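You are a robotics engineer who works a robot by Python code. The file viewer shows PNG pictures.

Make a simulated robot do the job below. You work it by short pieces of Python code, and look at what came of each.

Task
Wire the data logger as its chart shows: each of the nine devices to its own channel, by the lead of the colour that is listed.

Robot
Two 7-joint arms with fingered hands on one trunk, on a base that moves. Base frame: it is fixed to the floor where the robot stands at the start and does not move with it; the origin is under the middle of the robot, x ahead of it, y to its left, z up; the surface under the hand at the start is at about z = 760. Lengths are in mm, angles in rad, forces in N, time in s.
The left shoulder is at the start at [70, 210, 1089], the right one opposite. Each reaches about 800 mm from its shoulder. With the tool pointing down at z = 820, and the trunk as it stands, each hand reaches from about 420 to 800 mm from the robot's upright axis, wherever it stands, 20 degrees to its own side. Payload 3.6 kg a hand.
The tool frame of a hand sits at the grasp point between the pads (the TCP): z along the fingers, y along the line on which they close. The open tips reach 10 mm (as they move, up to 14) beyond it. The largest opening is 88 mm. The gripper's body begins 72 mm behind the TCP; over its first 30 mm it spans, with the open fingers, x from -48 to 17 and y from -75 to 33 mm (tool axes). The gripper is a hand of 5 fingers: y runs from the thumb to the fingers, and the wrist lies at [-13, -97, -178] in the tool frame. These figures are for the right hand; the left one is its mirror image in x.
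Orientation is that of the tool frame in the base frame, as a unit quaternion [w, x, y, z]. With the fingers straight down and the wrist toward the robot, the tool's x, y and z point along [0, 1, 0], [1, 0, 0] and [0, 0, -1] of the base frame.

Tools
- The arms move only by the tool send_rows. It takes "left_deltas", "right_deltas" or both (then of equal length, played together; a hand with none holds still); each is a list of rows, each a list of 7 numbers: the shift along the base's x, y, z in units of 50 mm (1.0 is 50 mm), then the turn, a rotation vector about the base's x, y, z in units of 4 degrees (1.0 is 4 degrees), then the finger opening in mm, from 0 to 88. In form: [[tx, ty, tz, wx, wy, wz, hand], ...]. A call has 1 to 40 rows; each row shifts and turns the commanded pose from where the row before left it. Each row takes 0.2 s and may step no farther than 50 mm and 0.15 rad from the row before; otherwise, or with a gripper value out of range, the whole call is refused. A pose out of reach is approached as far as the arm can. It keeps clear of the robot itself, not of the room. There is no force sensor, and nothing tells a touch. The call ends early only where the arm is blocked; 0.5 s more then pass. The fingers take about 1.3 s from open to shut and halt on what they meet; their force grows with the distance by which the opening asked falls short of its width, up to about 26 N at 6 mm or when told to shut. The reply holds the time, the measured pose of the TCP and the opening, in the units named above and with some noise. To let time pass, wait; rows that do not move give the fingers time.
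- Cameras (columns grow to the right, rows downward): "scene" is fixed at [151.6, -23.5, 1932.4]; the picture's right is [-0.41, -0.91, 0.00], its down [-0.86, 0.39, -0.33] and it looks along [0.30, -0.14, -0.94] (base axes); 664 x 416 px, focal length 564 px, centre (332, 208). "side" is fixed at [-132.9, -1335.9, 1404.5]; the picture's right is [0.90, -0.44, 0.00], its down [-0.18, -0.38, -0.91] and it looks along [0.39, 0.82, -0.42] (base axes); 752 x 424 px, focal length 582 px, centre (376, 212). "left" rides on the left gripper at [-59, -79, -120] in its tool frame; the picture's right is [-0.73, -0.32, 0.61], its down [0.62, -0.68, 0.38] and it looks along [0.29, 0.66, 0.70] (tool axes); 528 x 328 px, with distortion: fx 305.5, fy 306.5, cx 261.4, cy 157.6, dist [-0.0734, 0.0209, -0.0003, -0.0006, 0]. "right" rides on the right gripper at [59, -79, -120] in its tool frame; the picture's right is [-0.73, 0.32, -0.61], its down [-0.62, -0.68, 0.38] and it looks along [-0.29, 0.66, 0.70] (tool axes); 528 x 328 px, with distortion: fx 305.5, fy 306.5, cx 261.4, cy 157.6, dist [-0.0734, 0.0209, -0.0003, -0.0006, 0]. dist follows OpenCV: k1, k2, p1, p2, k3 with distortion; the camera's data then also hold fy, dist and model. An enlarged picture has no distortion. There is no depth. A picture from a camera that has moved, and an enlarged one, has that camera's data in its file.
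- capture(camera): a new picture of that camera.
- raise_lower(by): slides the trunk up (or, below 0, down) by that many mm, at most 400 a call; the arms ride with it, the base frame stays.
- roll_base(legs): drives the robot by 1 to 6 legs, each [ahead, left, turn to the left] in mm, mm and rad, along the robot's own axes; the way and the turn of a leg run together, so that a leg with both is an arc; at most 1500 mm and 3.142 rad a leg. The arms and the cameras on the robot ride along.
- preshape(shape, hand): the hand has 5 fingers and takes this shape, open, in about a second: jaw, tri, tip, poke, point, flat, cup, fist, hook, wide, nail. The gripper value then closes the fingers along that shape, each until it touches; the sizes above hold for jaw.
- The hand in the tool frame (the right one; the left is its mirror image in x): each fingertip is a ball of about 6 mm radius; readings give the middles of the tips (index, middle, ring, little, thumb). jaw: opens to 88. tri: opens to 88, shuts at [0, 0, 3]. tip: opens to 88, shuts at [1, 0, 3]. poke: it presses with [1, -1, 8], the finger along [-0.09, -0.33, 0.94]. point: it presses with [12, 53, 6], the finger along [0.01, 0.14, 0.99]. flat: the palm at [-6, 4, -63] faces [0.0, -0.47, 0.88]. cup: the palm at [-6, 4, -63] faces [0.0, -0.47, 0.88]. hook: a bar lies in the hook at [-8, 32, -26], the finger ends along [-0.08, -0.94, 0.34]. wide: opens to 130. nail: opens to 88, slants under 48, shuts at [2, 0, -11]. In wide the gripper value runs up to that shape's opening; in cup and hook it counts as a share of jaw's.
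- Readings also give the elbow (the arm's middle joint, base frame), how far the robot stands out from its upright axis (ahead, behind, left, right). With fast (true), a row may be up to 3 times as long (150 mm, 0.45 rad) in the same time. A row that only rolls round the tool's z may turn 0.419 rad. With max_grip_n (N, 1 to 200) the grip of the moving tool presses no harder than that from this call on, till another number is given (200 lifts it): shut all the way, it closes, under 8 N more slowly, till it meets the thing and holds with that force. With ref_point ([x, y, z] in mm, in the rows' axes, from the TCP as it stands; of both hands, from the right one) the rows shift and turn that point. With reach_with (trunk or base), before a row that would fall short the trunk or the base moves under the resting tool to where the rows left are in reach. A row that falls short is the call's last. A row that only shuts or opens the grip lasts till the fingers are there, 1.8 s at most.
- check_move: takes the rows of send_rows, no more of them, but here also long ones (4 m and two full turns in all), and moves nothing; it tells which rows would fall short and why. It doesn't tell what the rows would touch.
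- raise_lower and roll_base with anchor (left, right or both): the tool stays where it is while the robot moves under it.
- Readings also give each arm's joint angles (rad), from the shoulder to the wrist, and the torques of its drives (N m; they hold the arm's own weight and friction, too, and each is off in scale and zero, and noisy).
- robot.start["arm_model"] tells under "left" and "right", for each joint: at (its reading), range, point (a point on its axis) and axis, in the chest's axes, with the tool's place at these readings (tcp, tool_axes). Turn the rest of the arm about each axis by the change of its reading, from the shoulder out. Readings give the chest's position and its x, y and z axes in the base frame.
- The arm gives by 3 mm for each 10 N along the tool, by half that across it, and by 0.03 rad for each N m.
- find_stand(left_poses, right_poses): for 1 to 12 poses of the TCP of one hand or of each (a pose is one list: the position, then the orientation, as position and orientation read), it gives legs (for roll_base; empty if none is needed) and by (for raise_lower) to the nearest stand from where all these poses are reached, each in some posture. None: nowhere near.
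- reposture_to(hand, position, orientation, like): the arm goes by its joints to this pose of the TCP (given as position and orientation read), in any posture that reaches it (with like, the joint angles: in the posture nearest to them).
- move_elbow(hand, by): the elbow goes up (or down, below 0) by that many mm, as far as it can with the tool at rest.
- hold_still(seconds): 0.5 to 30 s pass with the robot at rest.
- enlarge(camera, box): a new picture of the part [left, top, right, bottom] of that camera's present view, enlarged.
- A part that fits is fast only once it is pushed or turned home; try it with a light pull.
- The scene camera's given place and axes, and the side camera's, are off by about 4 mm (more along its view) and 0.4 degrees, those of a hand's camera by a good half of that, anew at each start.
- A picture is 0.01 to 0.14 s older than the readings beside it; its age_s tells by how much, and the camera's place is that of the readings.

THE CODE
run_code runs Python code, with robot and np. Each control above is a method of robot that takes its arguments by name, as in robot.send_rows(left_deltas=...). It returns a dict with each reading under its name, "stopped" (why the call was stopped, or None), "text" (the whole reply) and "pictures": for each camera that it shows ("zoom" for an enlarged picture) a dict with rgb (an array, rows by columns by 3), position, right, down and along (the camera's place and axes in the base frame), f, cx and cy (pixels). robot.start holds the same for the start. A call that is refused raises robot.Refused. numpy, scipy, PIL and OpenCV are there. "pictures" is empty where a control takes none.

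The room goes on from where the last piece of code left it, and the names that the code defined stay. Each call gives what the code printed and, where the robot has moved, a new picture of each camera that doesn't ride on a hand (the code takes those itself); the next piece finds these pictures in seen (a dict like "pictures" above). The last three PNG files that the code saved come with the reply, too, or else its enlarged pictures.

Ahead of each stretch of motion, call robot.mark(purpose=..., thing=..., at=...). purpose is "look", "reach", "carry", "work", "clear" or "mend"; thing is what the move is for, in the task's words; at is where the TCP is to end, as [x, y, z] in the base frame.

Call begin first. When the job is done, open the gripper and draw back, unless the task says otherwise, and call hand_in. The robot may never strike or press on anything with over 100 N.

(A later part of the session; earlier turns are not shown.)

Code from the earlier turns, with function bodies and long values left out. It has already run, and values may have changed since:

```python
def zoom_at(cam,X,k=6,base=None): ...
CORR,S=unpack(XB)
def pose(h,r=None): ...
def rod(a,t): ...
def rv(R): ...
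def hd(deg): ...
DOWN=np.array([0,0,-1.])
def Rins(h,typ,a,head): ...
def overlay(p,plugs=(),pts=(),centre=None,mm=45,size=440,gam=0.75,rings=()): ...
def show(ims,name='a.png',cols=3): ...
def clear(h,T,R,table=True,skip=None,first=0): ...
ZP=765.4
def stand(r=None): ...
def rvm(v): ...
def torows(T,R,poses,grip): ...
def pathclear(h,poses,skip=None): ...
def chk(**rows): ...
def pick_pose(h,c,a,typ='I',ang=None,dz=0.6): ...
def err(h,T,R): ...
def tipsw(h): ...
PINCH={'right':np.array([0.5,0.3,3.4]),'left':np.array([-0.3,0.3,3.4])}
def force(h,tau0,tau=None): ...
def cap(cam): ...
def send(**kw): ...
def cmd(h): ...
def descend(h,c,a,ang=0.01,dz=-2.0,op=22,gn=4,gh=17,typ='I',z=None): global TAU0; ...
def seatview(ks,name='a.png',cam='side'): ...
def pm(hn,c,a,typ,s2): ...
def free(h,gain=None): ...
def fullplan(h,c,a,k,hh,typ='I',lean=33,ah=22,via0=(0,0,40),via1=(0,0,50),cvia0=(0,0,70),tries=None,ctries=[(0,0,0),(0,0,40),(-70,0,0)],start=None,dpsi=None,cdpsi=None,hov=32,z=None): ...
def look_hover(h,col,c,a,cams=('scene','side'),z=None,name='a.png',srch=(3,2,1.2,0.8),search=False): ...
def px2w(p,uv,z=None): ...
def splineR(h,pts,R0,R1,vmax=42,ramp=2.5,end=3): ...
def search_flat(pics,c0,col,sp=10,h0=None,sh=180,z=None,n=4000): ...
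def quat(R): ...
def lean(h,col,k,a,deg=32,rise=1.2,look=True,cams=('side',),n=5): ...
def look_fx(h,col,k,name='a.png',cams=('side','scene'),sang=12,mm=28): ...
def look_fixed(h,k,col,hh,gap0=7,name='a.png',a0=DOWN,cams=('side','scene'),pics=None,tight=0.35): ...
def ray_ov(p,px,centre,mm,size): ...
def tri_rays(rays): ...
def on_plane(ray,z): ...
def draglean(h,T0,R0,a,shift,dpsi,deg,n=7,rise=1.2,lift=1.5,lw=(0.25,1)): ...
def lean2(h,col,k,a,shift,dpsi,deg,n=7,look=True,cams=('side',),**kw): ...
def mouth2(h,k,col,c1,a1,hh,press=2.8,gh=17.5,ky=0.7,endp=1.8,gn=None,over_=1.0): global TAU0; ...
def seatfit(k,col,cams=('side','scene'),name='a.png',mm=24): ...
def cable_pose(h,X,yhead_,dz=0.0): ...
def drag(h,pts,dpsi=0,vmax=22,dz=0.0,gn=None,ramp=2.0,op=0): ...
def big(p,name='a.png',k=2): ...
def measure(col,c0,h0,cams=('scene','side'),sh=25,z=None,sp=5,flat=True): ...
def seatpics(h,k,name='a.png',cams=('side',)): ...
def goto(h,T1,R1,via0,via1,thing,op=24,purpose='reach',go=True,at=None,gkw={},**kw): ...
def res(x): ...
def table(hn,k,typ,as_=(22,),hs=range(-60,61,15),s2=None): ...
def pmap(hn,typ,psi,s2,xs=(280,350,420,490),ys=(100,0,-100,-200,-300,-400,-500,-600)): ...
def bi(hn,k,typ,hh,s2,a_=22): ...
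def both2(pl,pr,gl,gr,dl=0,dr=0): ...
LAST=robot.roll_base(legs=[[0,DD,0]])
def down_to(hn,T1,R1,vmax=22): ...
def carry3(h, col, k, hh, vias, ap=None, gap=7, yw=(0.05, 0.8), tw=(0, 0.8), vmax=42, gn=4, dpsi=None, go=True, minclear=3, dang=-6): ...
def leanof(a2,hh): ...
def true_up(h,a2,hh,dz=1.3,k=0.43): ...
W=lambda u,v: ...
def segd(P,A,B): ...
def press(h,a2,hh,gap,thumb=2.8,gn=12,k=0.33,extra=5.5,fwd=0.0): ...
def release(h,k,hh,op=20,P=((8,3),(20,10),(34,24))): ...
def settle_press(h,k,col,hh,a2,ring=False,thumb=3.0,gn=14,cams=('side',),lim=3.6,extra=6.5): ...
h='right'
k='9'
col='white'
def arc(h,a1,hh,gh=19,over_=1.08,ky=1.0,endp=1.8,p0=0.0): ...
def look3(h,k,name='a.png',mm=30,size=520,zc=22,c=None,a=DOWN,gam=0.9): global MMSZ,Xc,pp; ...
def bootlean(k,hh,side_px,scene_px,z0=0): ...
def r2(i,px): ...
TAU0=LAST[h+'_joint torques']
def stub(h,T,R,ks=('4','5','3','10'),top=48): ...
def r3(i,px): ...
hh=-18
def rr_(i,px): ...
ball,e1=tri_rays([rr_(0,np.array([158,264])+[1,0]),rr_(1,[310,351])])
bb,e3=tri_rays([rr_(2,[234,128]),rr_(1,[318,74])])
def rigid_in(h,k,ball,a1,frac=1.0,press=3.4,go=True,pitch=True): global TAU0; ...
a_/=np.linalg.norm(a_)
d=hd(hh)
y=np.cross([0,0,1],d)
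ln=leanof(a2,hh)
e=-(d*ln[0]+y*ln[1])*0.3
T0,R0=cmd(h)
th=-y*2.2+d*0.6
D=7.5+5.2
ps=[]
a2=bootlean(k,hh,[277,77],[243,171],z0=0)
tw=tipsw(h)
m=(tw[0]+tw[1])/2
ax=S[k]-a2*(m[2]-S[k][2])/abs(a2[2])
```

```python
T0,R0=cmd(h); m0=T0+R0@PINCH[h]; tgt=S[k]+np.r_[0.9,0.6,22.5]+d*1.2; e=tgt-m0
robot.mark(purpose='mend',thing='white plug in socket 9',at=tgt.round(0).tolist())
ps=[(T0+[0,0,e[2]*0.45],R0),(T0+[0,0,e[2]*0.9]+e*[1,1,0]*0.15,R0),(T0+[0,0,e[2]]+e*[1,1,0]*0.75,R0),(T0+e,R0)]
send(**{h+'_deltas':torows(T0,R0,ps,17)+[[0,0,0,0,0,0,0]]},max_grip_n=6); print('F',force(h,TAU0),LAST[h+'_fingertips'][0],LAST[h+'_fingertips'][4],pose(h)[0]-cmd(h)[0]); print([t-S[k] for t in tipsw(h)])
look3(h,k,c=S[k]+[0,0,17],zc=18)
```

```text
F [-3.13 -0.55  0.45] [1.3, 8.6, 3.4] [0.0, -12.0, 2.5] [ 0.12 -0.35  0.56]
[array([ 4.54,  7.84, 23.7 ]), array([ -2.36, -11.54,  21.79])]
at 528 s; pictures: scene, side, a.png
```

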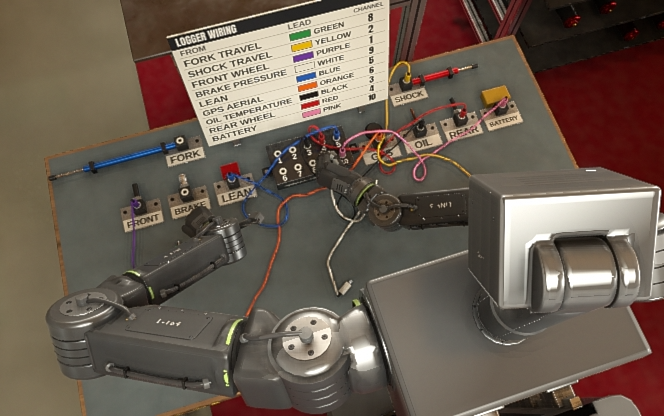

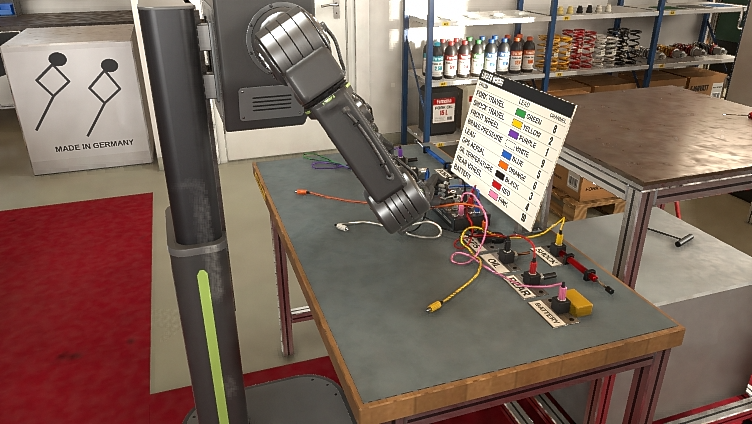

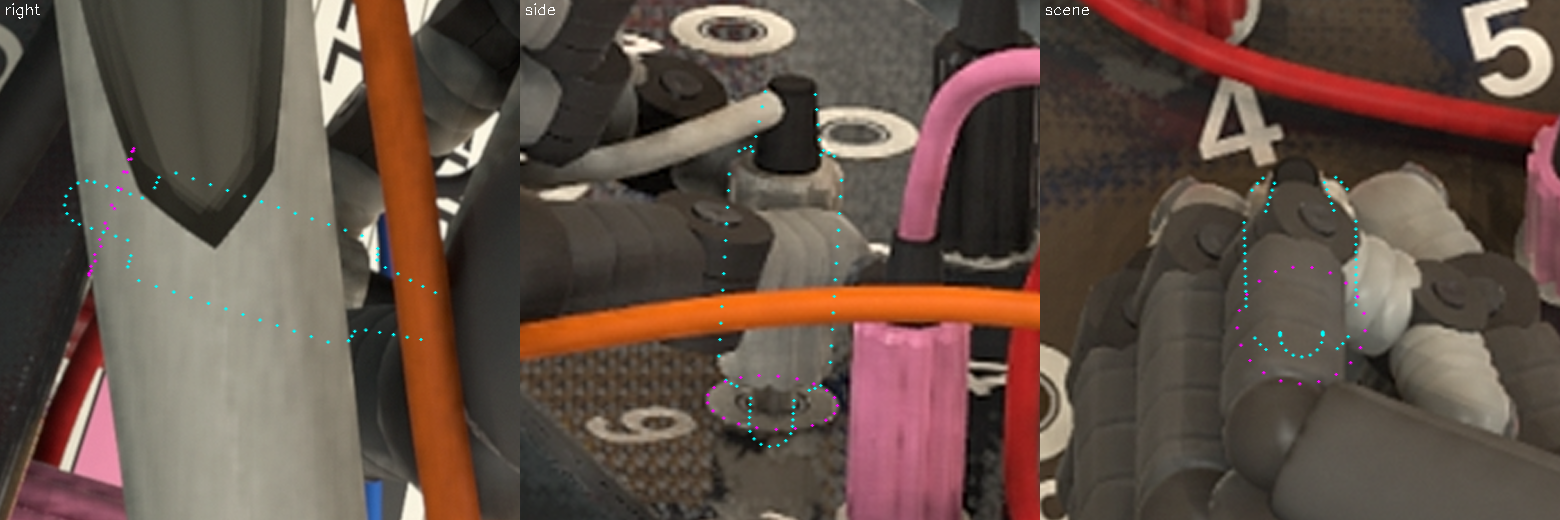

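```python
robot.mark(purpose='work',thing='white plug into socket 9',at=(S[k]+[0,0,18]).round(0).tolist())
T0,R0=cmd(h); m=T0+R0@PINCH[h]; D=4.0+7.0; th=-y*2.2-d*0.3; ps=[]
for s,u,dz in ((0.2,0.25,-1.6),(0.55,0.7,-D*0.5),(0.85,1,-D*0.82),(1,1,-D)):
    Rr=rod(y,np.radians(1.5)*s); ps.append((m+Rr@(T0-m)+th*u+[0,0,dz],Rr@R0))
print(clear(h,*ps[-1]))
send(**{h+'_deltas':torows(T0,R0,ps,0)},max_grip_n=14); print('F',force(h,TAU0),LAST[h+'_fingertips'][0],LAST[h+'_fingertips'][4],pose(h)[0]-cmd(h)[0])
look3(h,k,c=S[k]+[0,0,13],zc=18)
```

```text
(3.4, 'logger', 7)
F [-6.03 -2.04 -6.7 ] [0.9, 9.9, 4.2] [-6.0, -7.8, 0.7] [0.05 3.06 2.88]
at 530 s; pictures: scene, side, a.png
```

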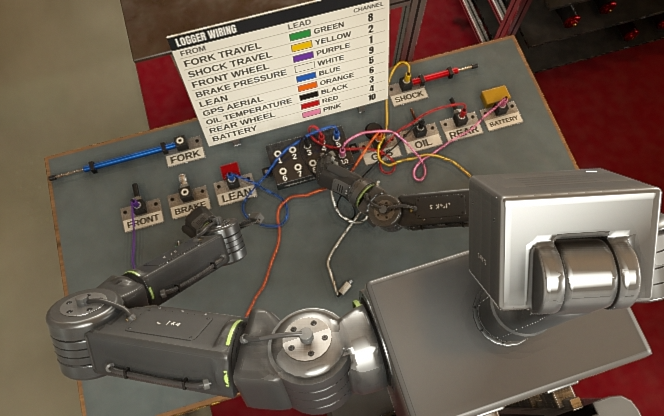

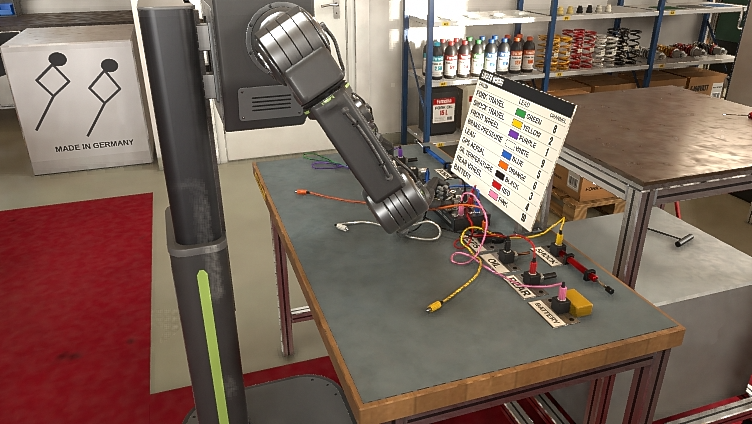

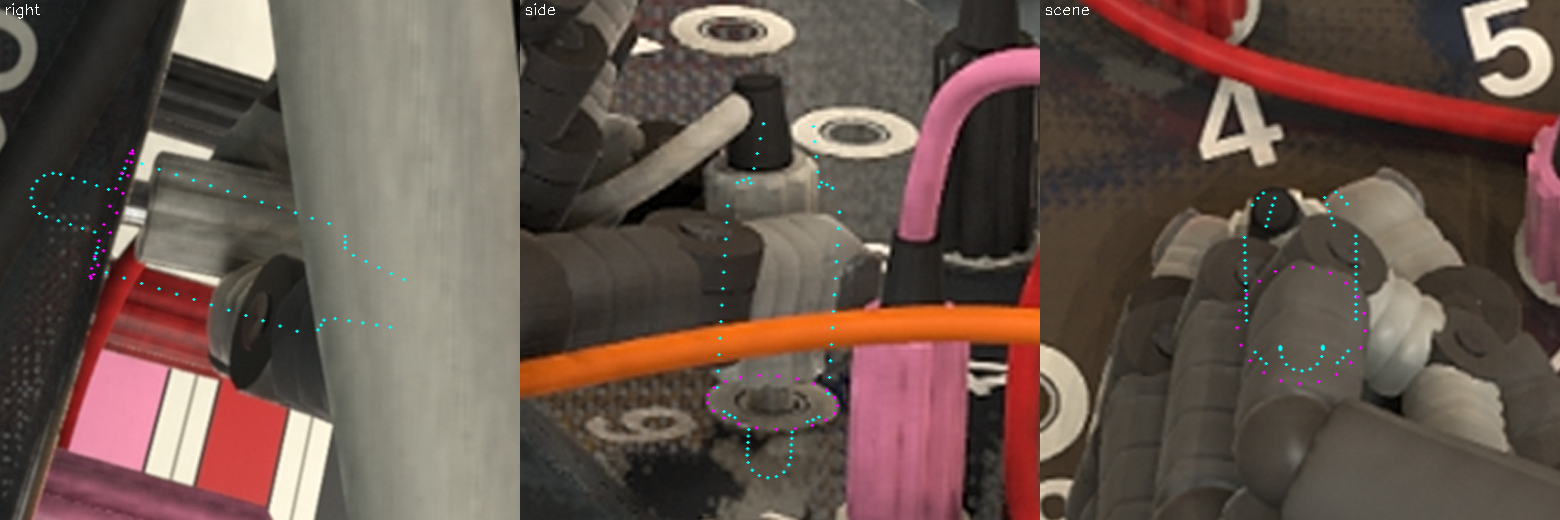

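```python
a2=bootlean(k,hh,[237,82],[233,208],z0=0); print([t-S[k] for t in tipsw(h)],cmd(h)[0]+cmd(h)[1]@PINCH[h]-S[k]); print(cmd(h)[1].round(2))
p=cap(h); big(p,'a.png',2)
X=S[k]+[-25,0,25]; show([overlay(zoom_at(cm,X,5),[],centre=X,mm=70,size=640,gam=0.7) for cm in ('side','scene')],'b.png')
```

```text
boot [-1.83  4.03 39.15] [0.03, 0.03] gap 3.4 lean [-4.34  4.75]
[array([ 4.77, 10.17, 15.38]), array([-1.98, -7.35, 19.95])] [ 1.08 -1.77 11.5 ]
[[-0.3   0.31  0.9 ]
 [ 0.26  0.94 -0.24]
 [-0.92  0.16 -0.36]]
at 530 s; pictures: a.png, b.png
```

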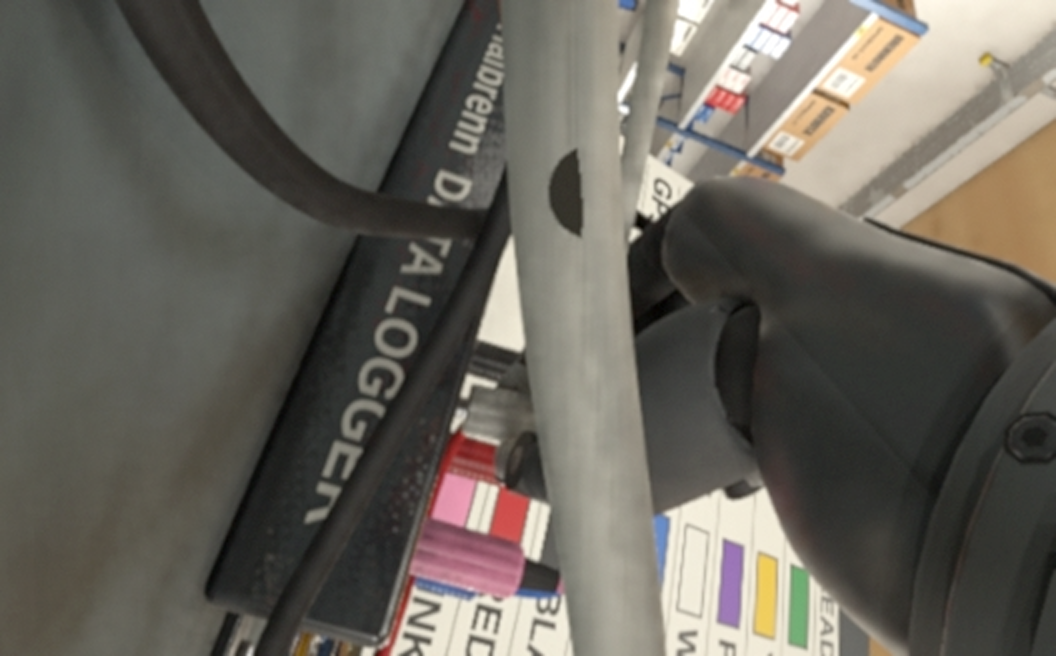

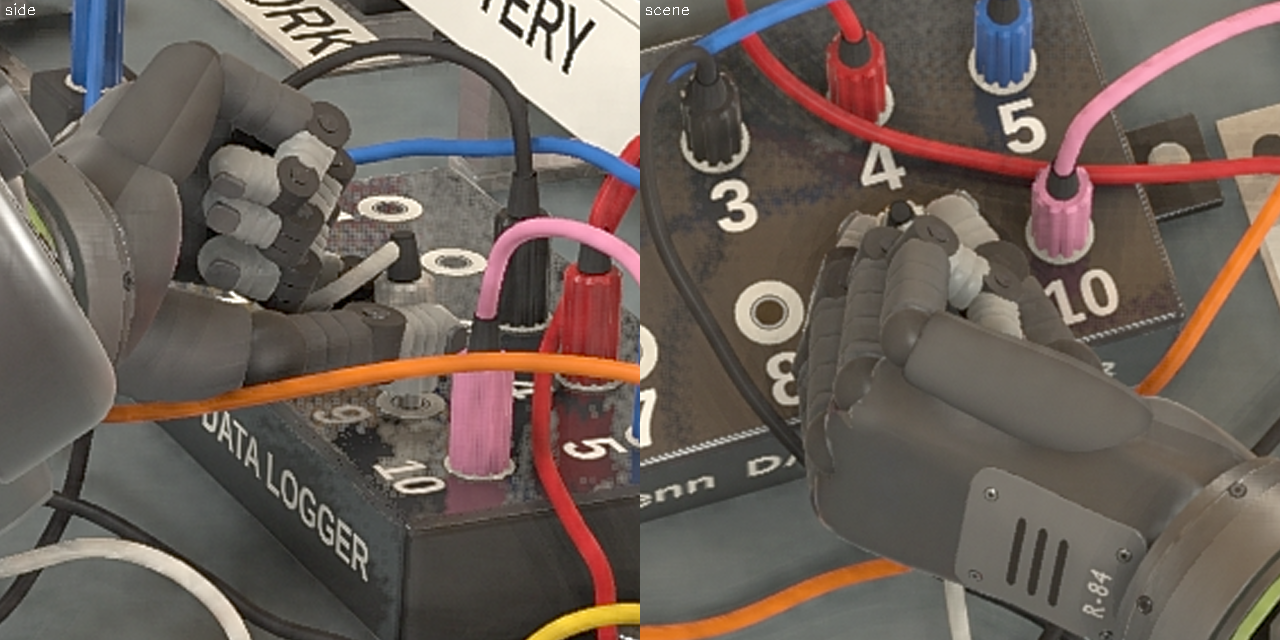

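```python
T0,R0=cmd(h); m=T0+R0@PINCH[h]; th=-y*2.6+d*2.2; ps=[]
for s,u,dz in ((0.3,0.7,0.3),(0.7,1,-1.5),(1,1,-4.2)):
    Rr=rod(y,np.radians(1.2)*s); ps.append((m+Rr@(T0-m)+th*u+[0,0,dz],Rr@R0))
print(clear(h,*ps[-1]))
send(**{h+'_deltas':torows(T0,R0,ps,0)},max_grip_n=15); print('F',force(h,TAU0),LAST[h+'_fingertips'][0],LAST[h+'_fingertips'][4],pose(h)[0]-cmd(h)[0]); print([t-S[k] for t in tipsw(h)])
look3(h,k,c=S[k]+[0,0,13],zc=18)
```

```text
(-0.8, 'logger', 7)
F [-8.31 -6.29 -6.99] [0.9, 9.9, 4.2] [-7.1, -5.8, 0.2] [0.13 3.33 4.42]
[array([ 6.15,  7.28, 12.7 ]), array([ 0.03, -8.59, 18.83])]
at 531 s; pictures: scene, side, a.png
```

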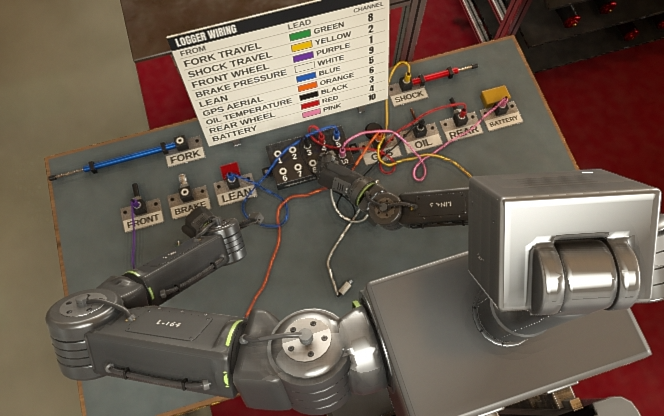

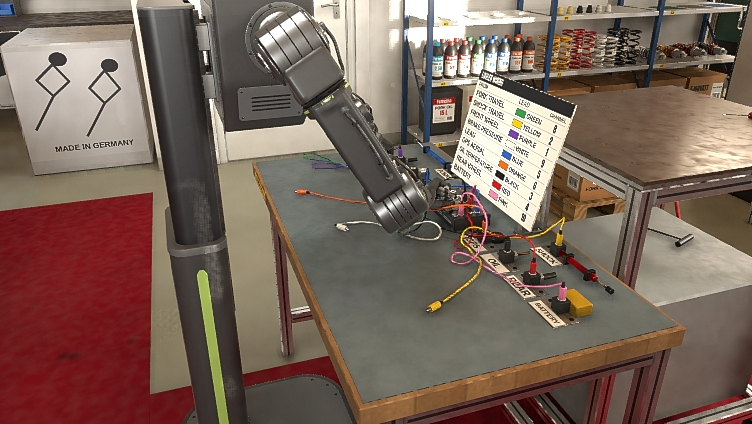

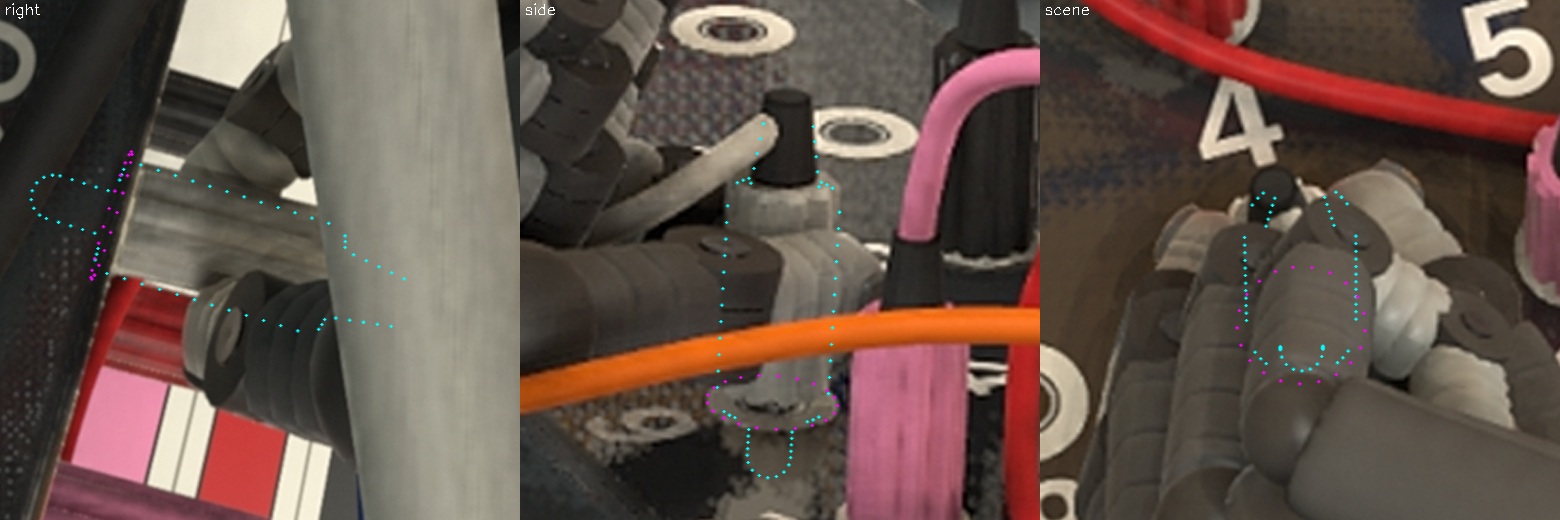

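```python
a2=bootlean(k,hh,[268,98],[233,189],z0=0)
T0,R0=cmd(h); m0=T0+R0@PINCH[h]; R1=Rins(h,'I',26,hh); tgt=S[k]+np.r_[0.0,0.6,21.5]; w=rv(R1@R0.T); e=tgt-m0; print(e,np.degrees(w))
robot.mark(purpose='mend',thing='white plug in socket 9',at=tgt.round(0).tolist())
ps=[]
for s,u,v in ((0.0,0.3,0.3),(0.3,0.65,0.7),(0.75,0.95,0.95),(1,1,1)):
    Rr=rvm(w*s)@R0; ps.append((m0+np.r_[e[:2]*v,e[2]*u]-Rr@PINCH[h],Rr))
print([clear(h,*p)[0] for p in ps])
send(**{h+'_deltas':torows(T0,R0,ps,18)+[[0,0,0,0,0,0,0]]},max_grip_n=6); TAU0=LAST[h+'_joint torques']; print(LAST[h+'_fingertips'][0],LAST[h+'_fingertips'][4],pose(h)[0]-cmd(h)[0]); print([t-S[k] for t in tipsw(h)])
look3(h,k,c=S[k]+[0,0,13],zc=18)
```

```text
boot [ 1.43  2.61 36.99] [0.13, 0.13] gap 1.1 lean [0.85 4.52]
[-2.36  5.52 14.2 ] [-7.86  6.22  0.98]
[2.9, 5.2, 6.6, 6.9]
[0.2, 8.7, 3.9] [0.0, -12.9, 2.2] [0.7  0.6  0.67]
[array([ 3.84,  9.02, 22.22]), array([ -4.19, -11.08,  23.12])]
at 533 s; pictures: scene, side, a.png
```

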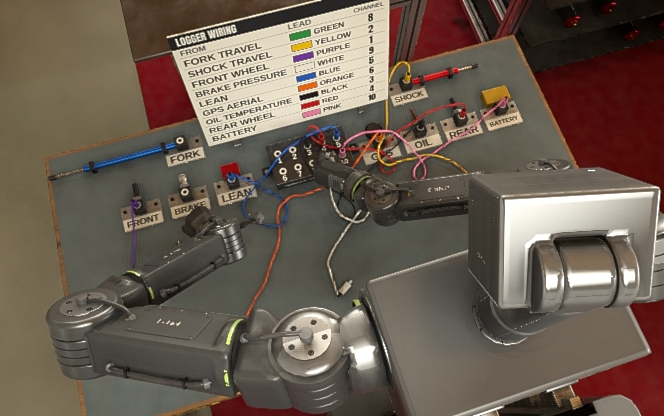

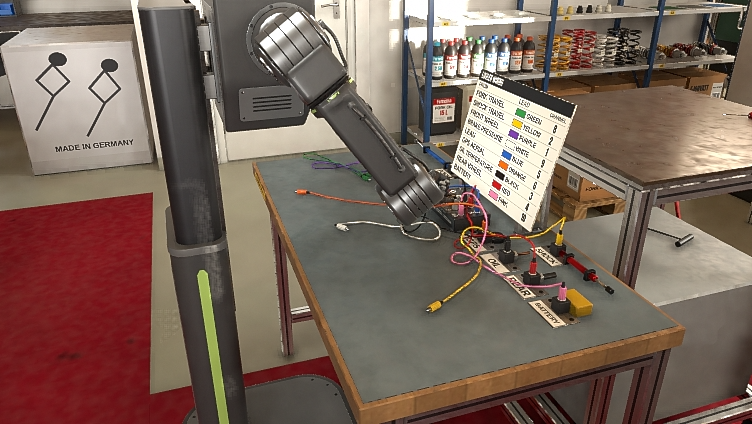

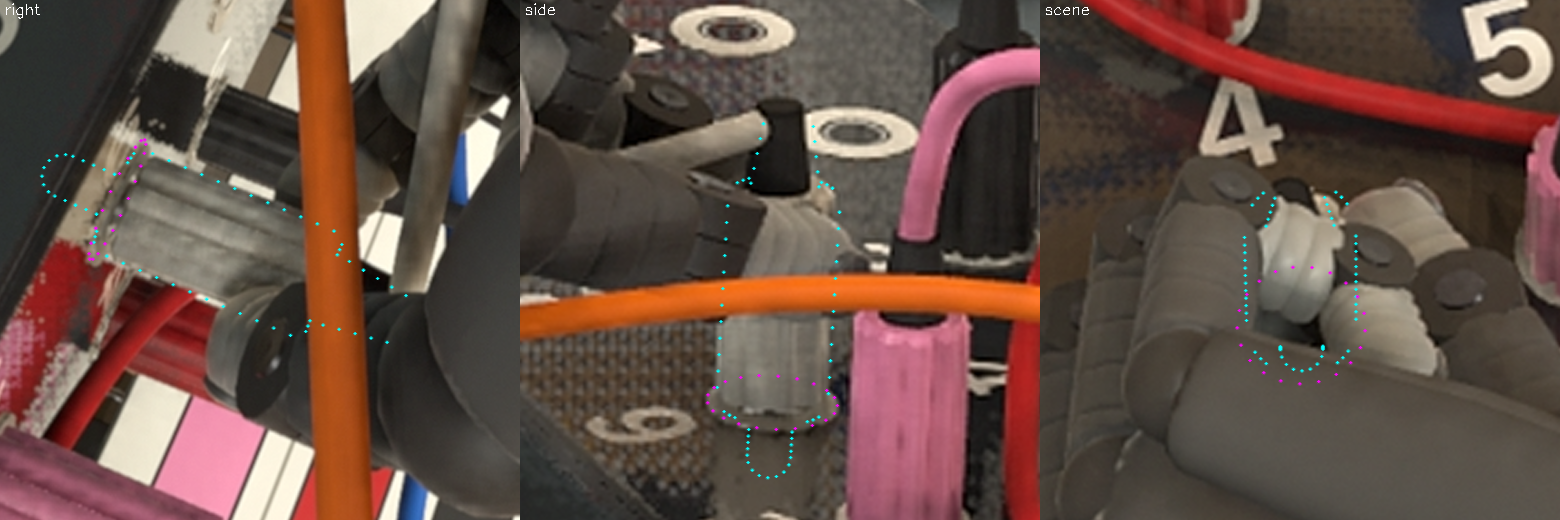

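```python
robot.mark(purpose='work',thing='white plug into socket 9',at=(S[k]+[0,0,18]).round(0).tolist())
press(h,DOWN,hh,1.0,thumb=2.8,gn=15,extra=6.5,fwd=0.4); print([t-S[k] for t in tipsw(h)])
look3(h,k,c=S[k]+[0,0,13],zc=18)
```

```text
F [-1.64 -4.89 -8.32] [1.2, 9.9, 2.3] [-1.7, -8.9, 2.1] reading - commanded [1.09 2.09 3.47]
[array([ 2.32,  9.46, 17.38]), array([-2.41, -8.79, 19.97])]
at 534 s; pictures: scene, side, a.png
```

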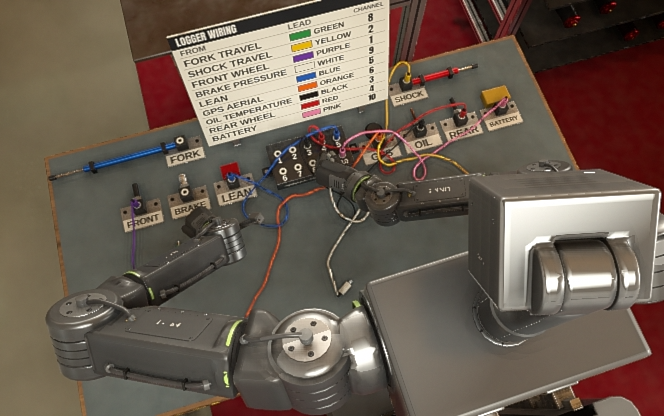

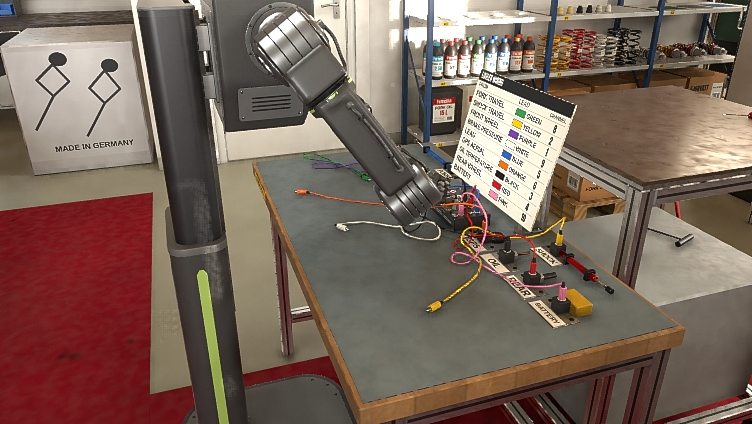

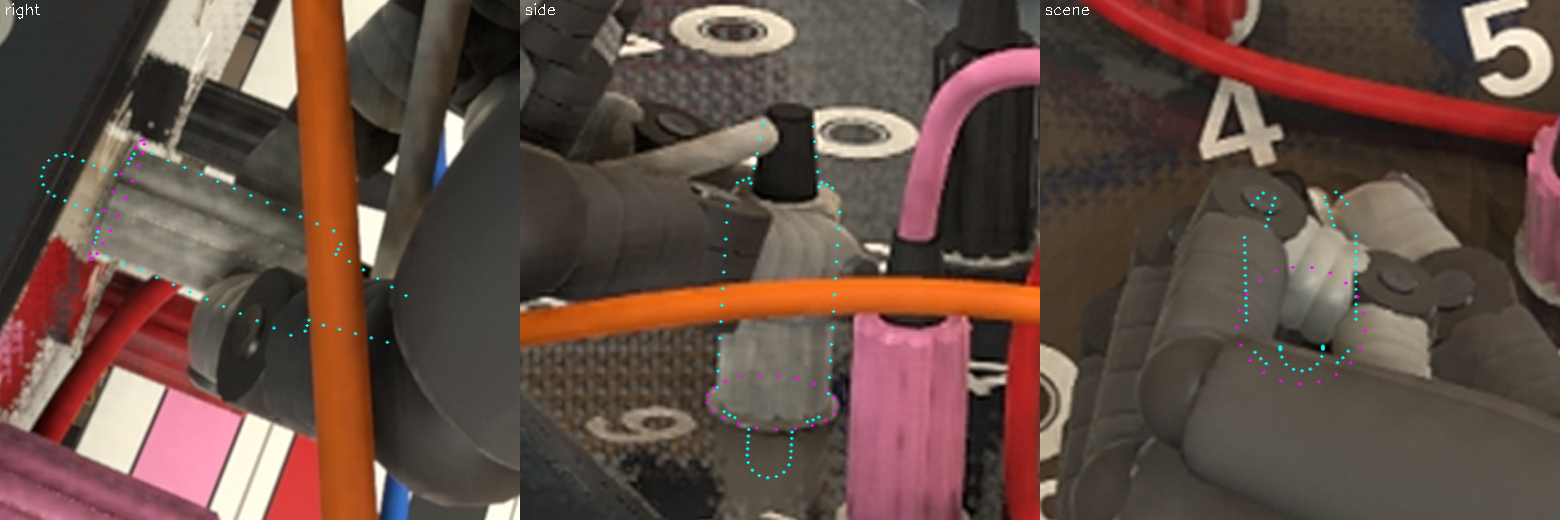

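```python
release(h,k,hh,op=24,P=((6,4),(16,16),(28,38),(38,64)))
seatview(['9','10','4','5','3'],'a.png')
Xw=np.array([560,-260,790.]); p4=[zoom_at('side',Xw,2.4),zoom_at('scene',Xw,2.4)]
show([overlay(p,[],centre=Xw,mm=220,size=780,gam=0.8) for p in p4],'b.png')
```

```text
[6.1, 6.1, 10.4, 18.3, 34.5, 57.5]
reading - commanded [ 0.44  0.66 -0.9 ] [0.23 0.13 0.07]
at 536 s; pictures: scene, side, a.png, b.png
```

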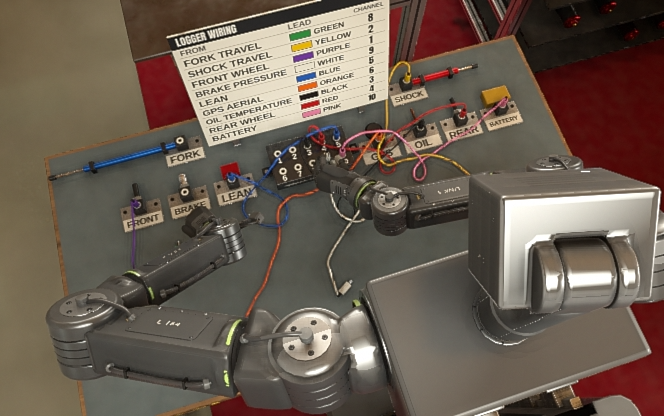

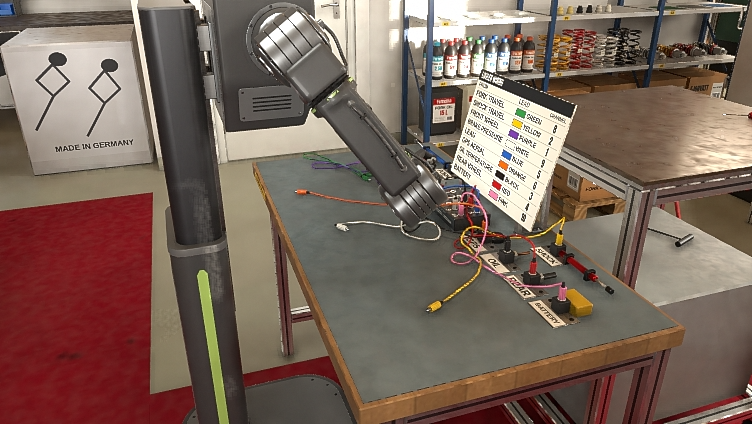

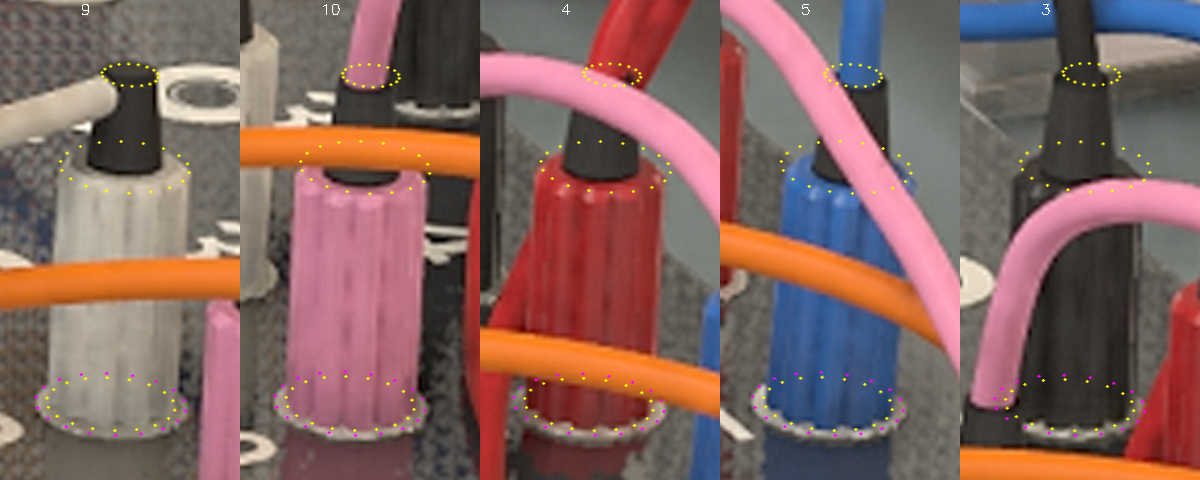

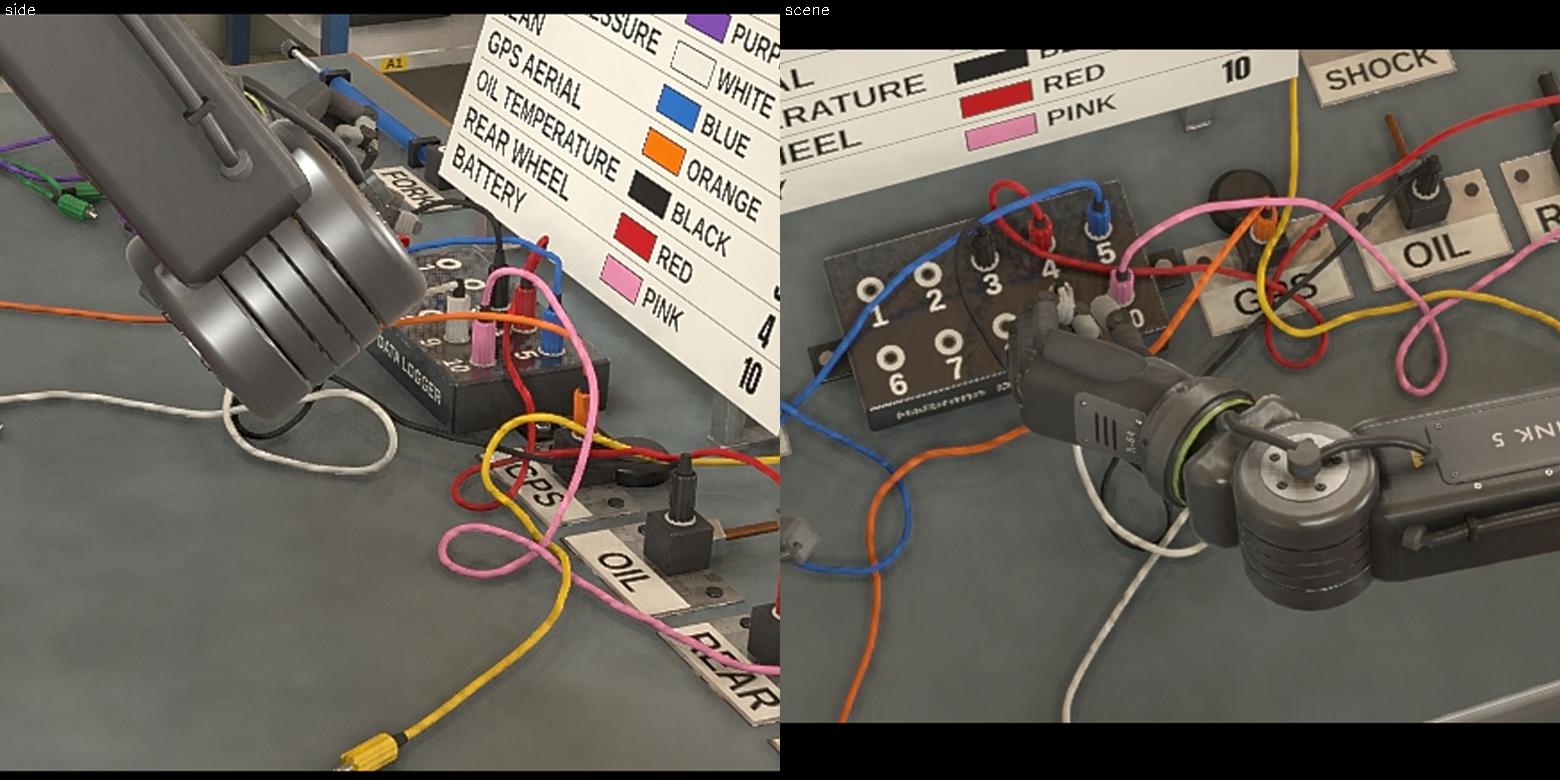

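```python
col='yellow'; k='2'; h='right'
cy,ay,ims=measure('yellow',np.array([379,-538,ZP]),-162,cams=('side',))
table(h,k,'I',(22,26),range(-30,11,5))
print(pm(h,cy,ay,'I',stand()))
X=S['2']+[0,0,20]
ims2=[overlay(zoom_at(cm,X,5),[],centre=X,mm=70,size=600,gam=0.7,rings=[S['2'],S['1']]) for cm in ('side','scene')]
show(ims2,'a.png'); show(ims,'b.png')
```

```text
yellow [ 379.33 -537.63  766.49] -162.7 [41]
right 2 I 22 [(-30, 0.27, 10), (-25, 0.32, 9), (-20, 0.38, 7), (-15, 0.42, 6), (-10, 0.46, 4), (-5, 0.5, 3), (0, 0.52, 1), (5, 0.54, -2), (10, 0.56, -4)]
right 2 I 26 [(-30, 0.29, 9), (-25, 0.34, 9), (-20, 0.39, 7), (-15, 0.43, 6), (-10, 0.47, 4), (-5, 0.5, 3), (0, 0.53, 0), (5, 0.55, -2), (10, 0.56, -4)]
0.2545651348642872
at 536 s; pictures: a.png, b.png
```

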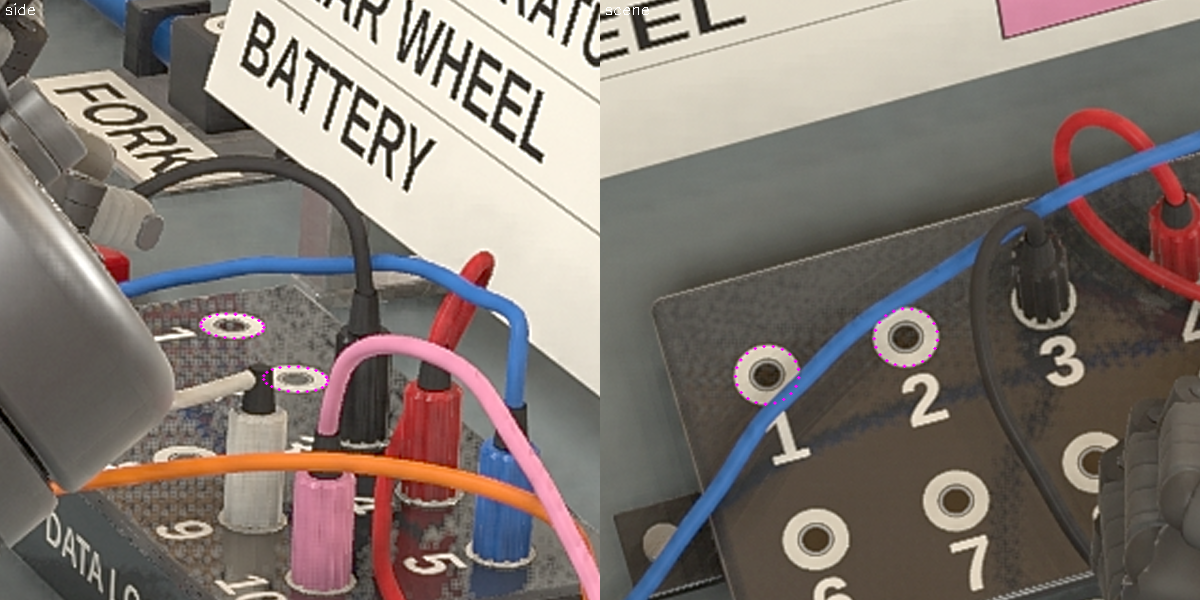

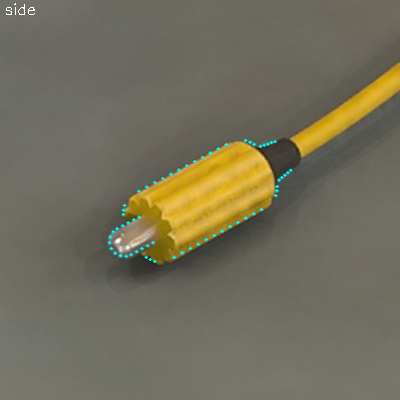

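```python
hh=-17
r=fullplan(h,cy,ay,k,hh,'I',lean=31,ah=24,via0=(-30,-10,50),via1=(0,0,60),cvia0=(0,0,120))
if r:
    for T,R in r: print((T+R@PINCH[h]).round(0),end=' ')
    print(chk(**{h+'_deltas':torows(*cmd(h),r,21)}))
```

```text
right rows 14 dp (0.25, 3.0) clear (41.4, 'table', 7, 11) (0, 0, 0) (0, 1)
pick q [   1.06    1.15   -1.96    1.68    2.1    -0.78   -1.93  252.25 -720.02 1166.04    0.6 ] lean q [   1.25    0.75   -2.31    1.3     2.41   -1.14   -1.74  354.69 -656.8  1157.23    0.26]
right rows 17 dp (0.38, 3.25) clear (10.6, 'plug 3', 7, 14) (0, 0, 0) (0, 1)
end clear (6.2, 'plug 3', 8) 21 every row is in reach
[ 587. -215.  882.] [ 574. -228.  893.] [ 554. -253.  898.] [ 533. -284.  899.] [ 513. -315.  896.] [ 494. -346.  891.] [ 475. -378.  885.] [ 456. -409.  878.] [ 438. -440.  868.] [ 420. -471.  857.] [ 403. -501.  843.] [ 389. -525.  825.] [ 383. -535.  808.] [ 382. -537.  799.] every row is in reach
at 536 s; pictures: scene, side
```

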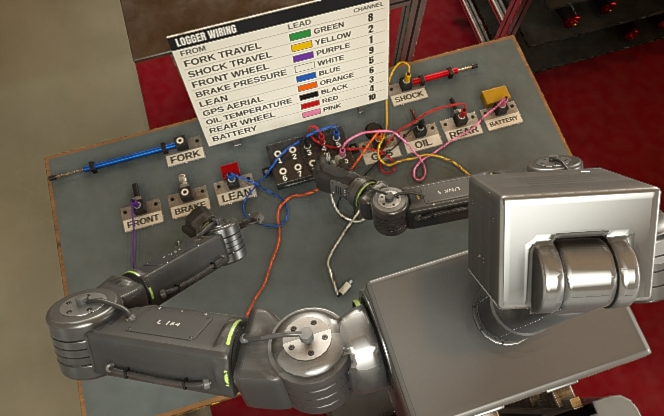

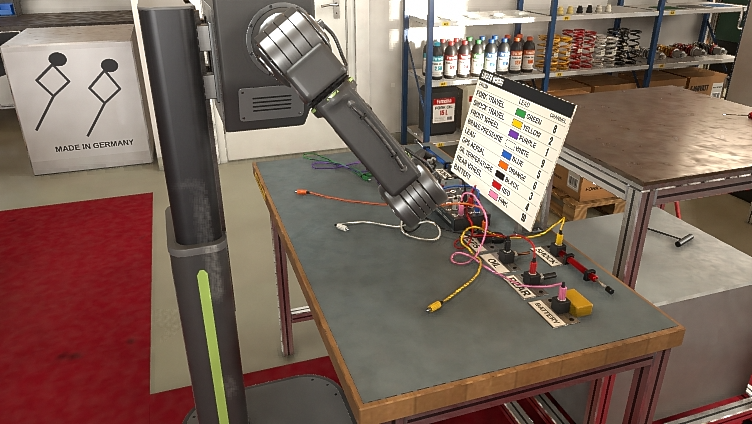

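```python
Tg,Rg=pick_pose(h,cy,ay,'I',0.01)
robot.mark(purpose='reach',thing='yellow plug',at=Tg.round(0).tolist())
send(**{h+'_deltas':torows(*cmd(h),r,21)}); err(h,*r[-1]); free(h)
ch,ah,cw,aw=look_hover(h,col,cy,ay,cams=('side',),search=True)
Xw=np.array([600,-290,790.]); p4=[zoom_at('side',Xw,2.4),zoom_at('scene',Xw,2.4)]
show([overlay(p,[],centre=Xw,mm=220,size=780,gam=0.8) for p in p4],'b.png')
```

```text
right t=539.8 pos err [ 0.24 -1.22  0.11] rot err deg [ 0.04 -0.24 -0.13] open 20.2 q [ 1.25  1.18 -2.14  1.77  2.13 -0.75 -1.91] m=0.42 chest z 1256.7
reading - commanded [ 0.24 -1.22  0.11] [ 0.04 -0.24 -0.13]
hand [ 378.8  -535.57  766.49] -164.5 [32] moved [-0.12  1.29 -0.  ]
fixed [ 379.31 -537.63  766.51] -162.7 [41]
at 540 s; pictures: scene, side, a.png, b.png
```

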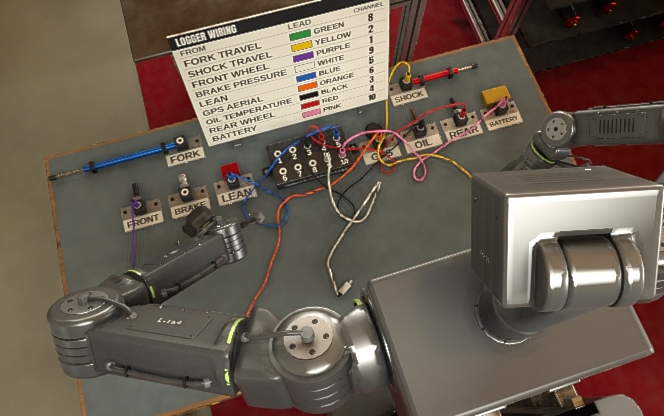

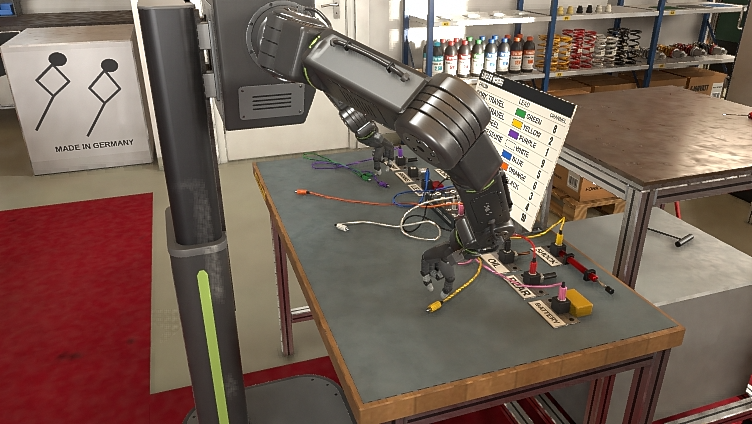

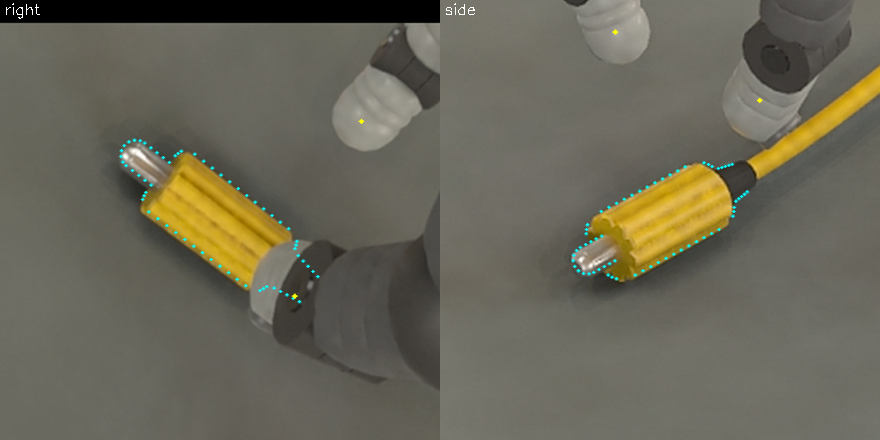

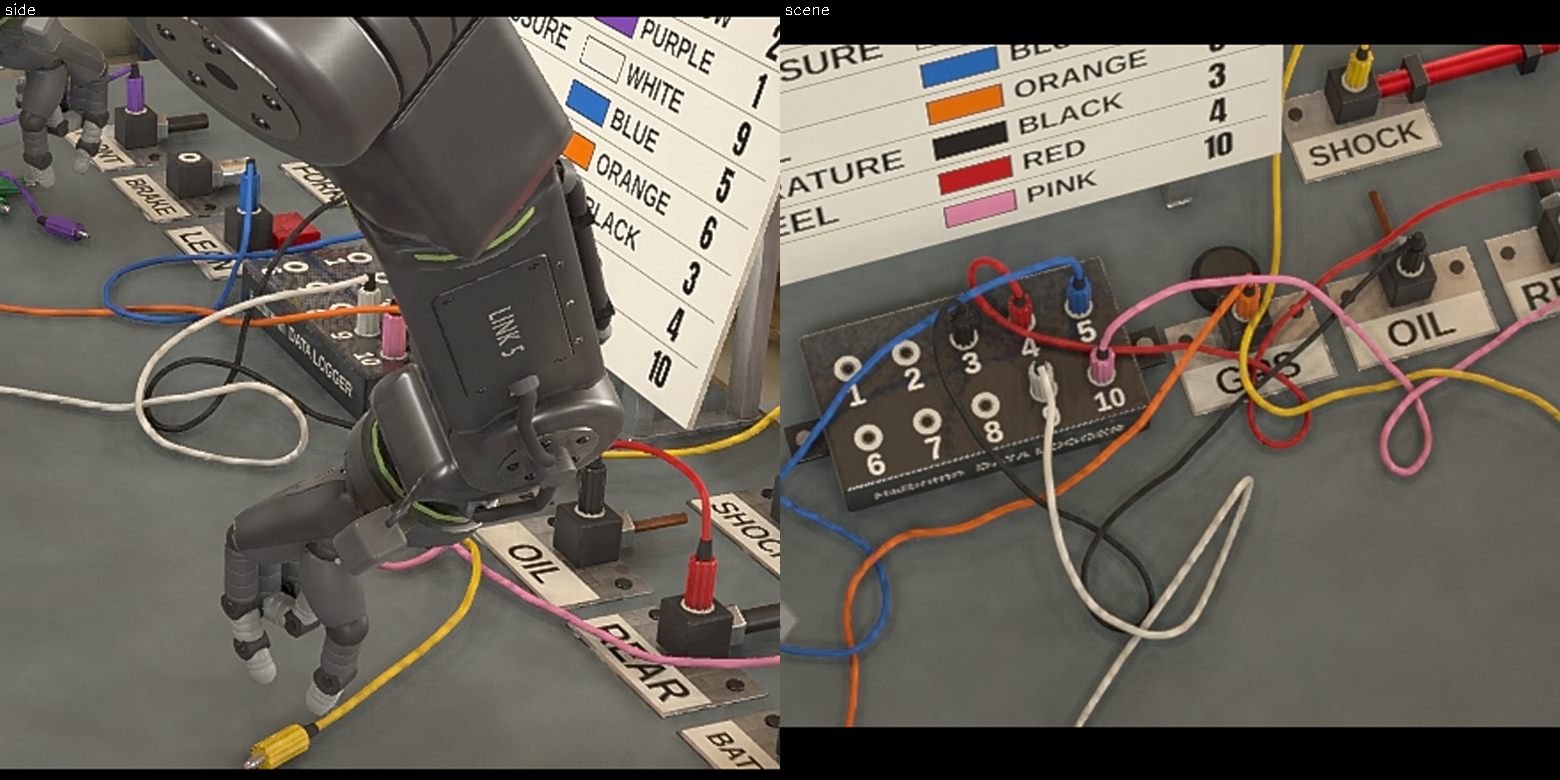

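```python
c=ch*0.65+cw*0.35; a=hd(-163.8)
descend(h,c,a,op=21,gh=18.5,typ='I',dz=-1.8)
o=lean(h,col,k,a,31)
```

```text
right t=541.9 pos err [0.57 3.01 2.71] rot err deg [0.34 0.04 0.01] open 2.2 q [ 1.15  1.1  -2.1   1.67  2.19 -0.7  -1.97] m=0.46 chest z 1256.4
F [ 0.69 -3.68 -5.19] [0.3, 12.1, 4.2] [-0.6, -11.1, 3.3]
right t=543.4 pos err [0.76 2.44 2.56] rot err deg [ 0.03 -0.07 -0.21] open 2.6 q [ 1.15  0.78 -2.13  1.28  2.3  -1.18 -1.67] m=0.24 chest z 1255.6
F [-0.   -1.16 -0.86] [0.9, 9.2, 4.9] [-0.6, -11.1, 3.3]
in hand: outward -1.6, pinch above front 19.7, angle 26.0, tips apart 20.4, reading error [ 0.04 -0.06  0.12]
[24.4  1.5 19.8 -0.3  0.2] [31] pitch 5.0
at 543 s; pictures: scene, side, a.png
```

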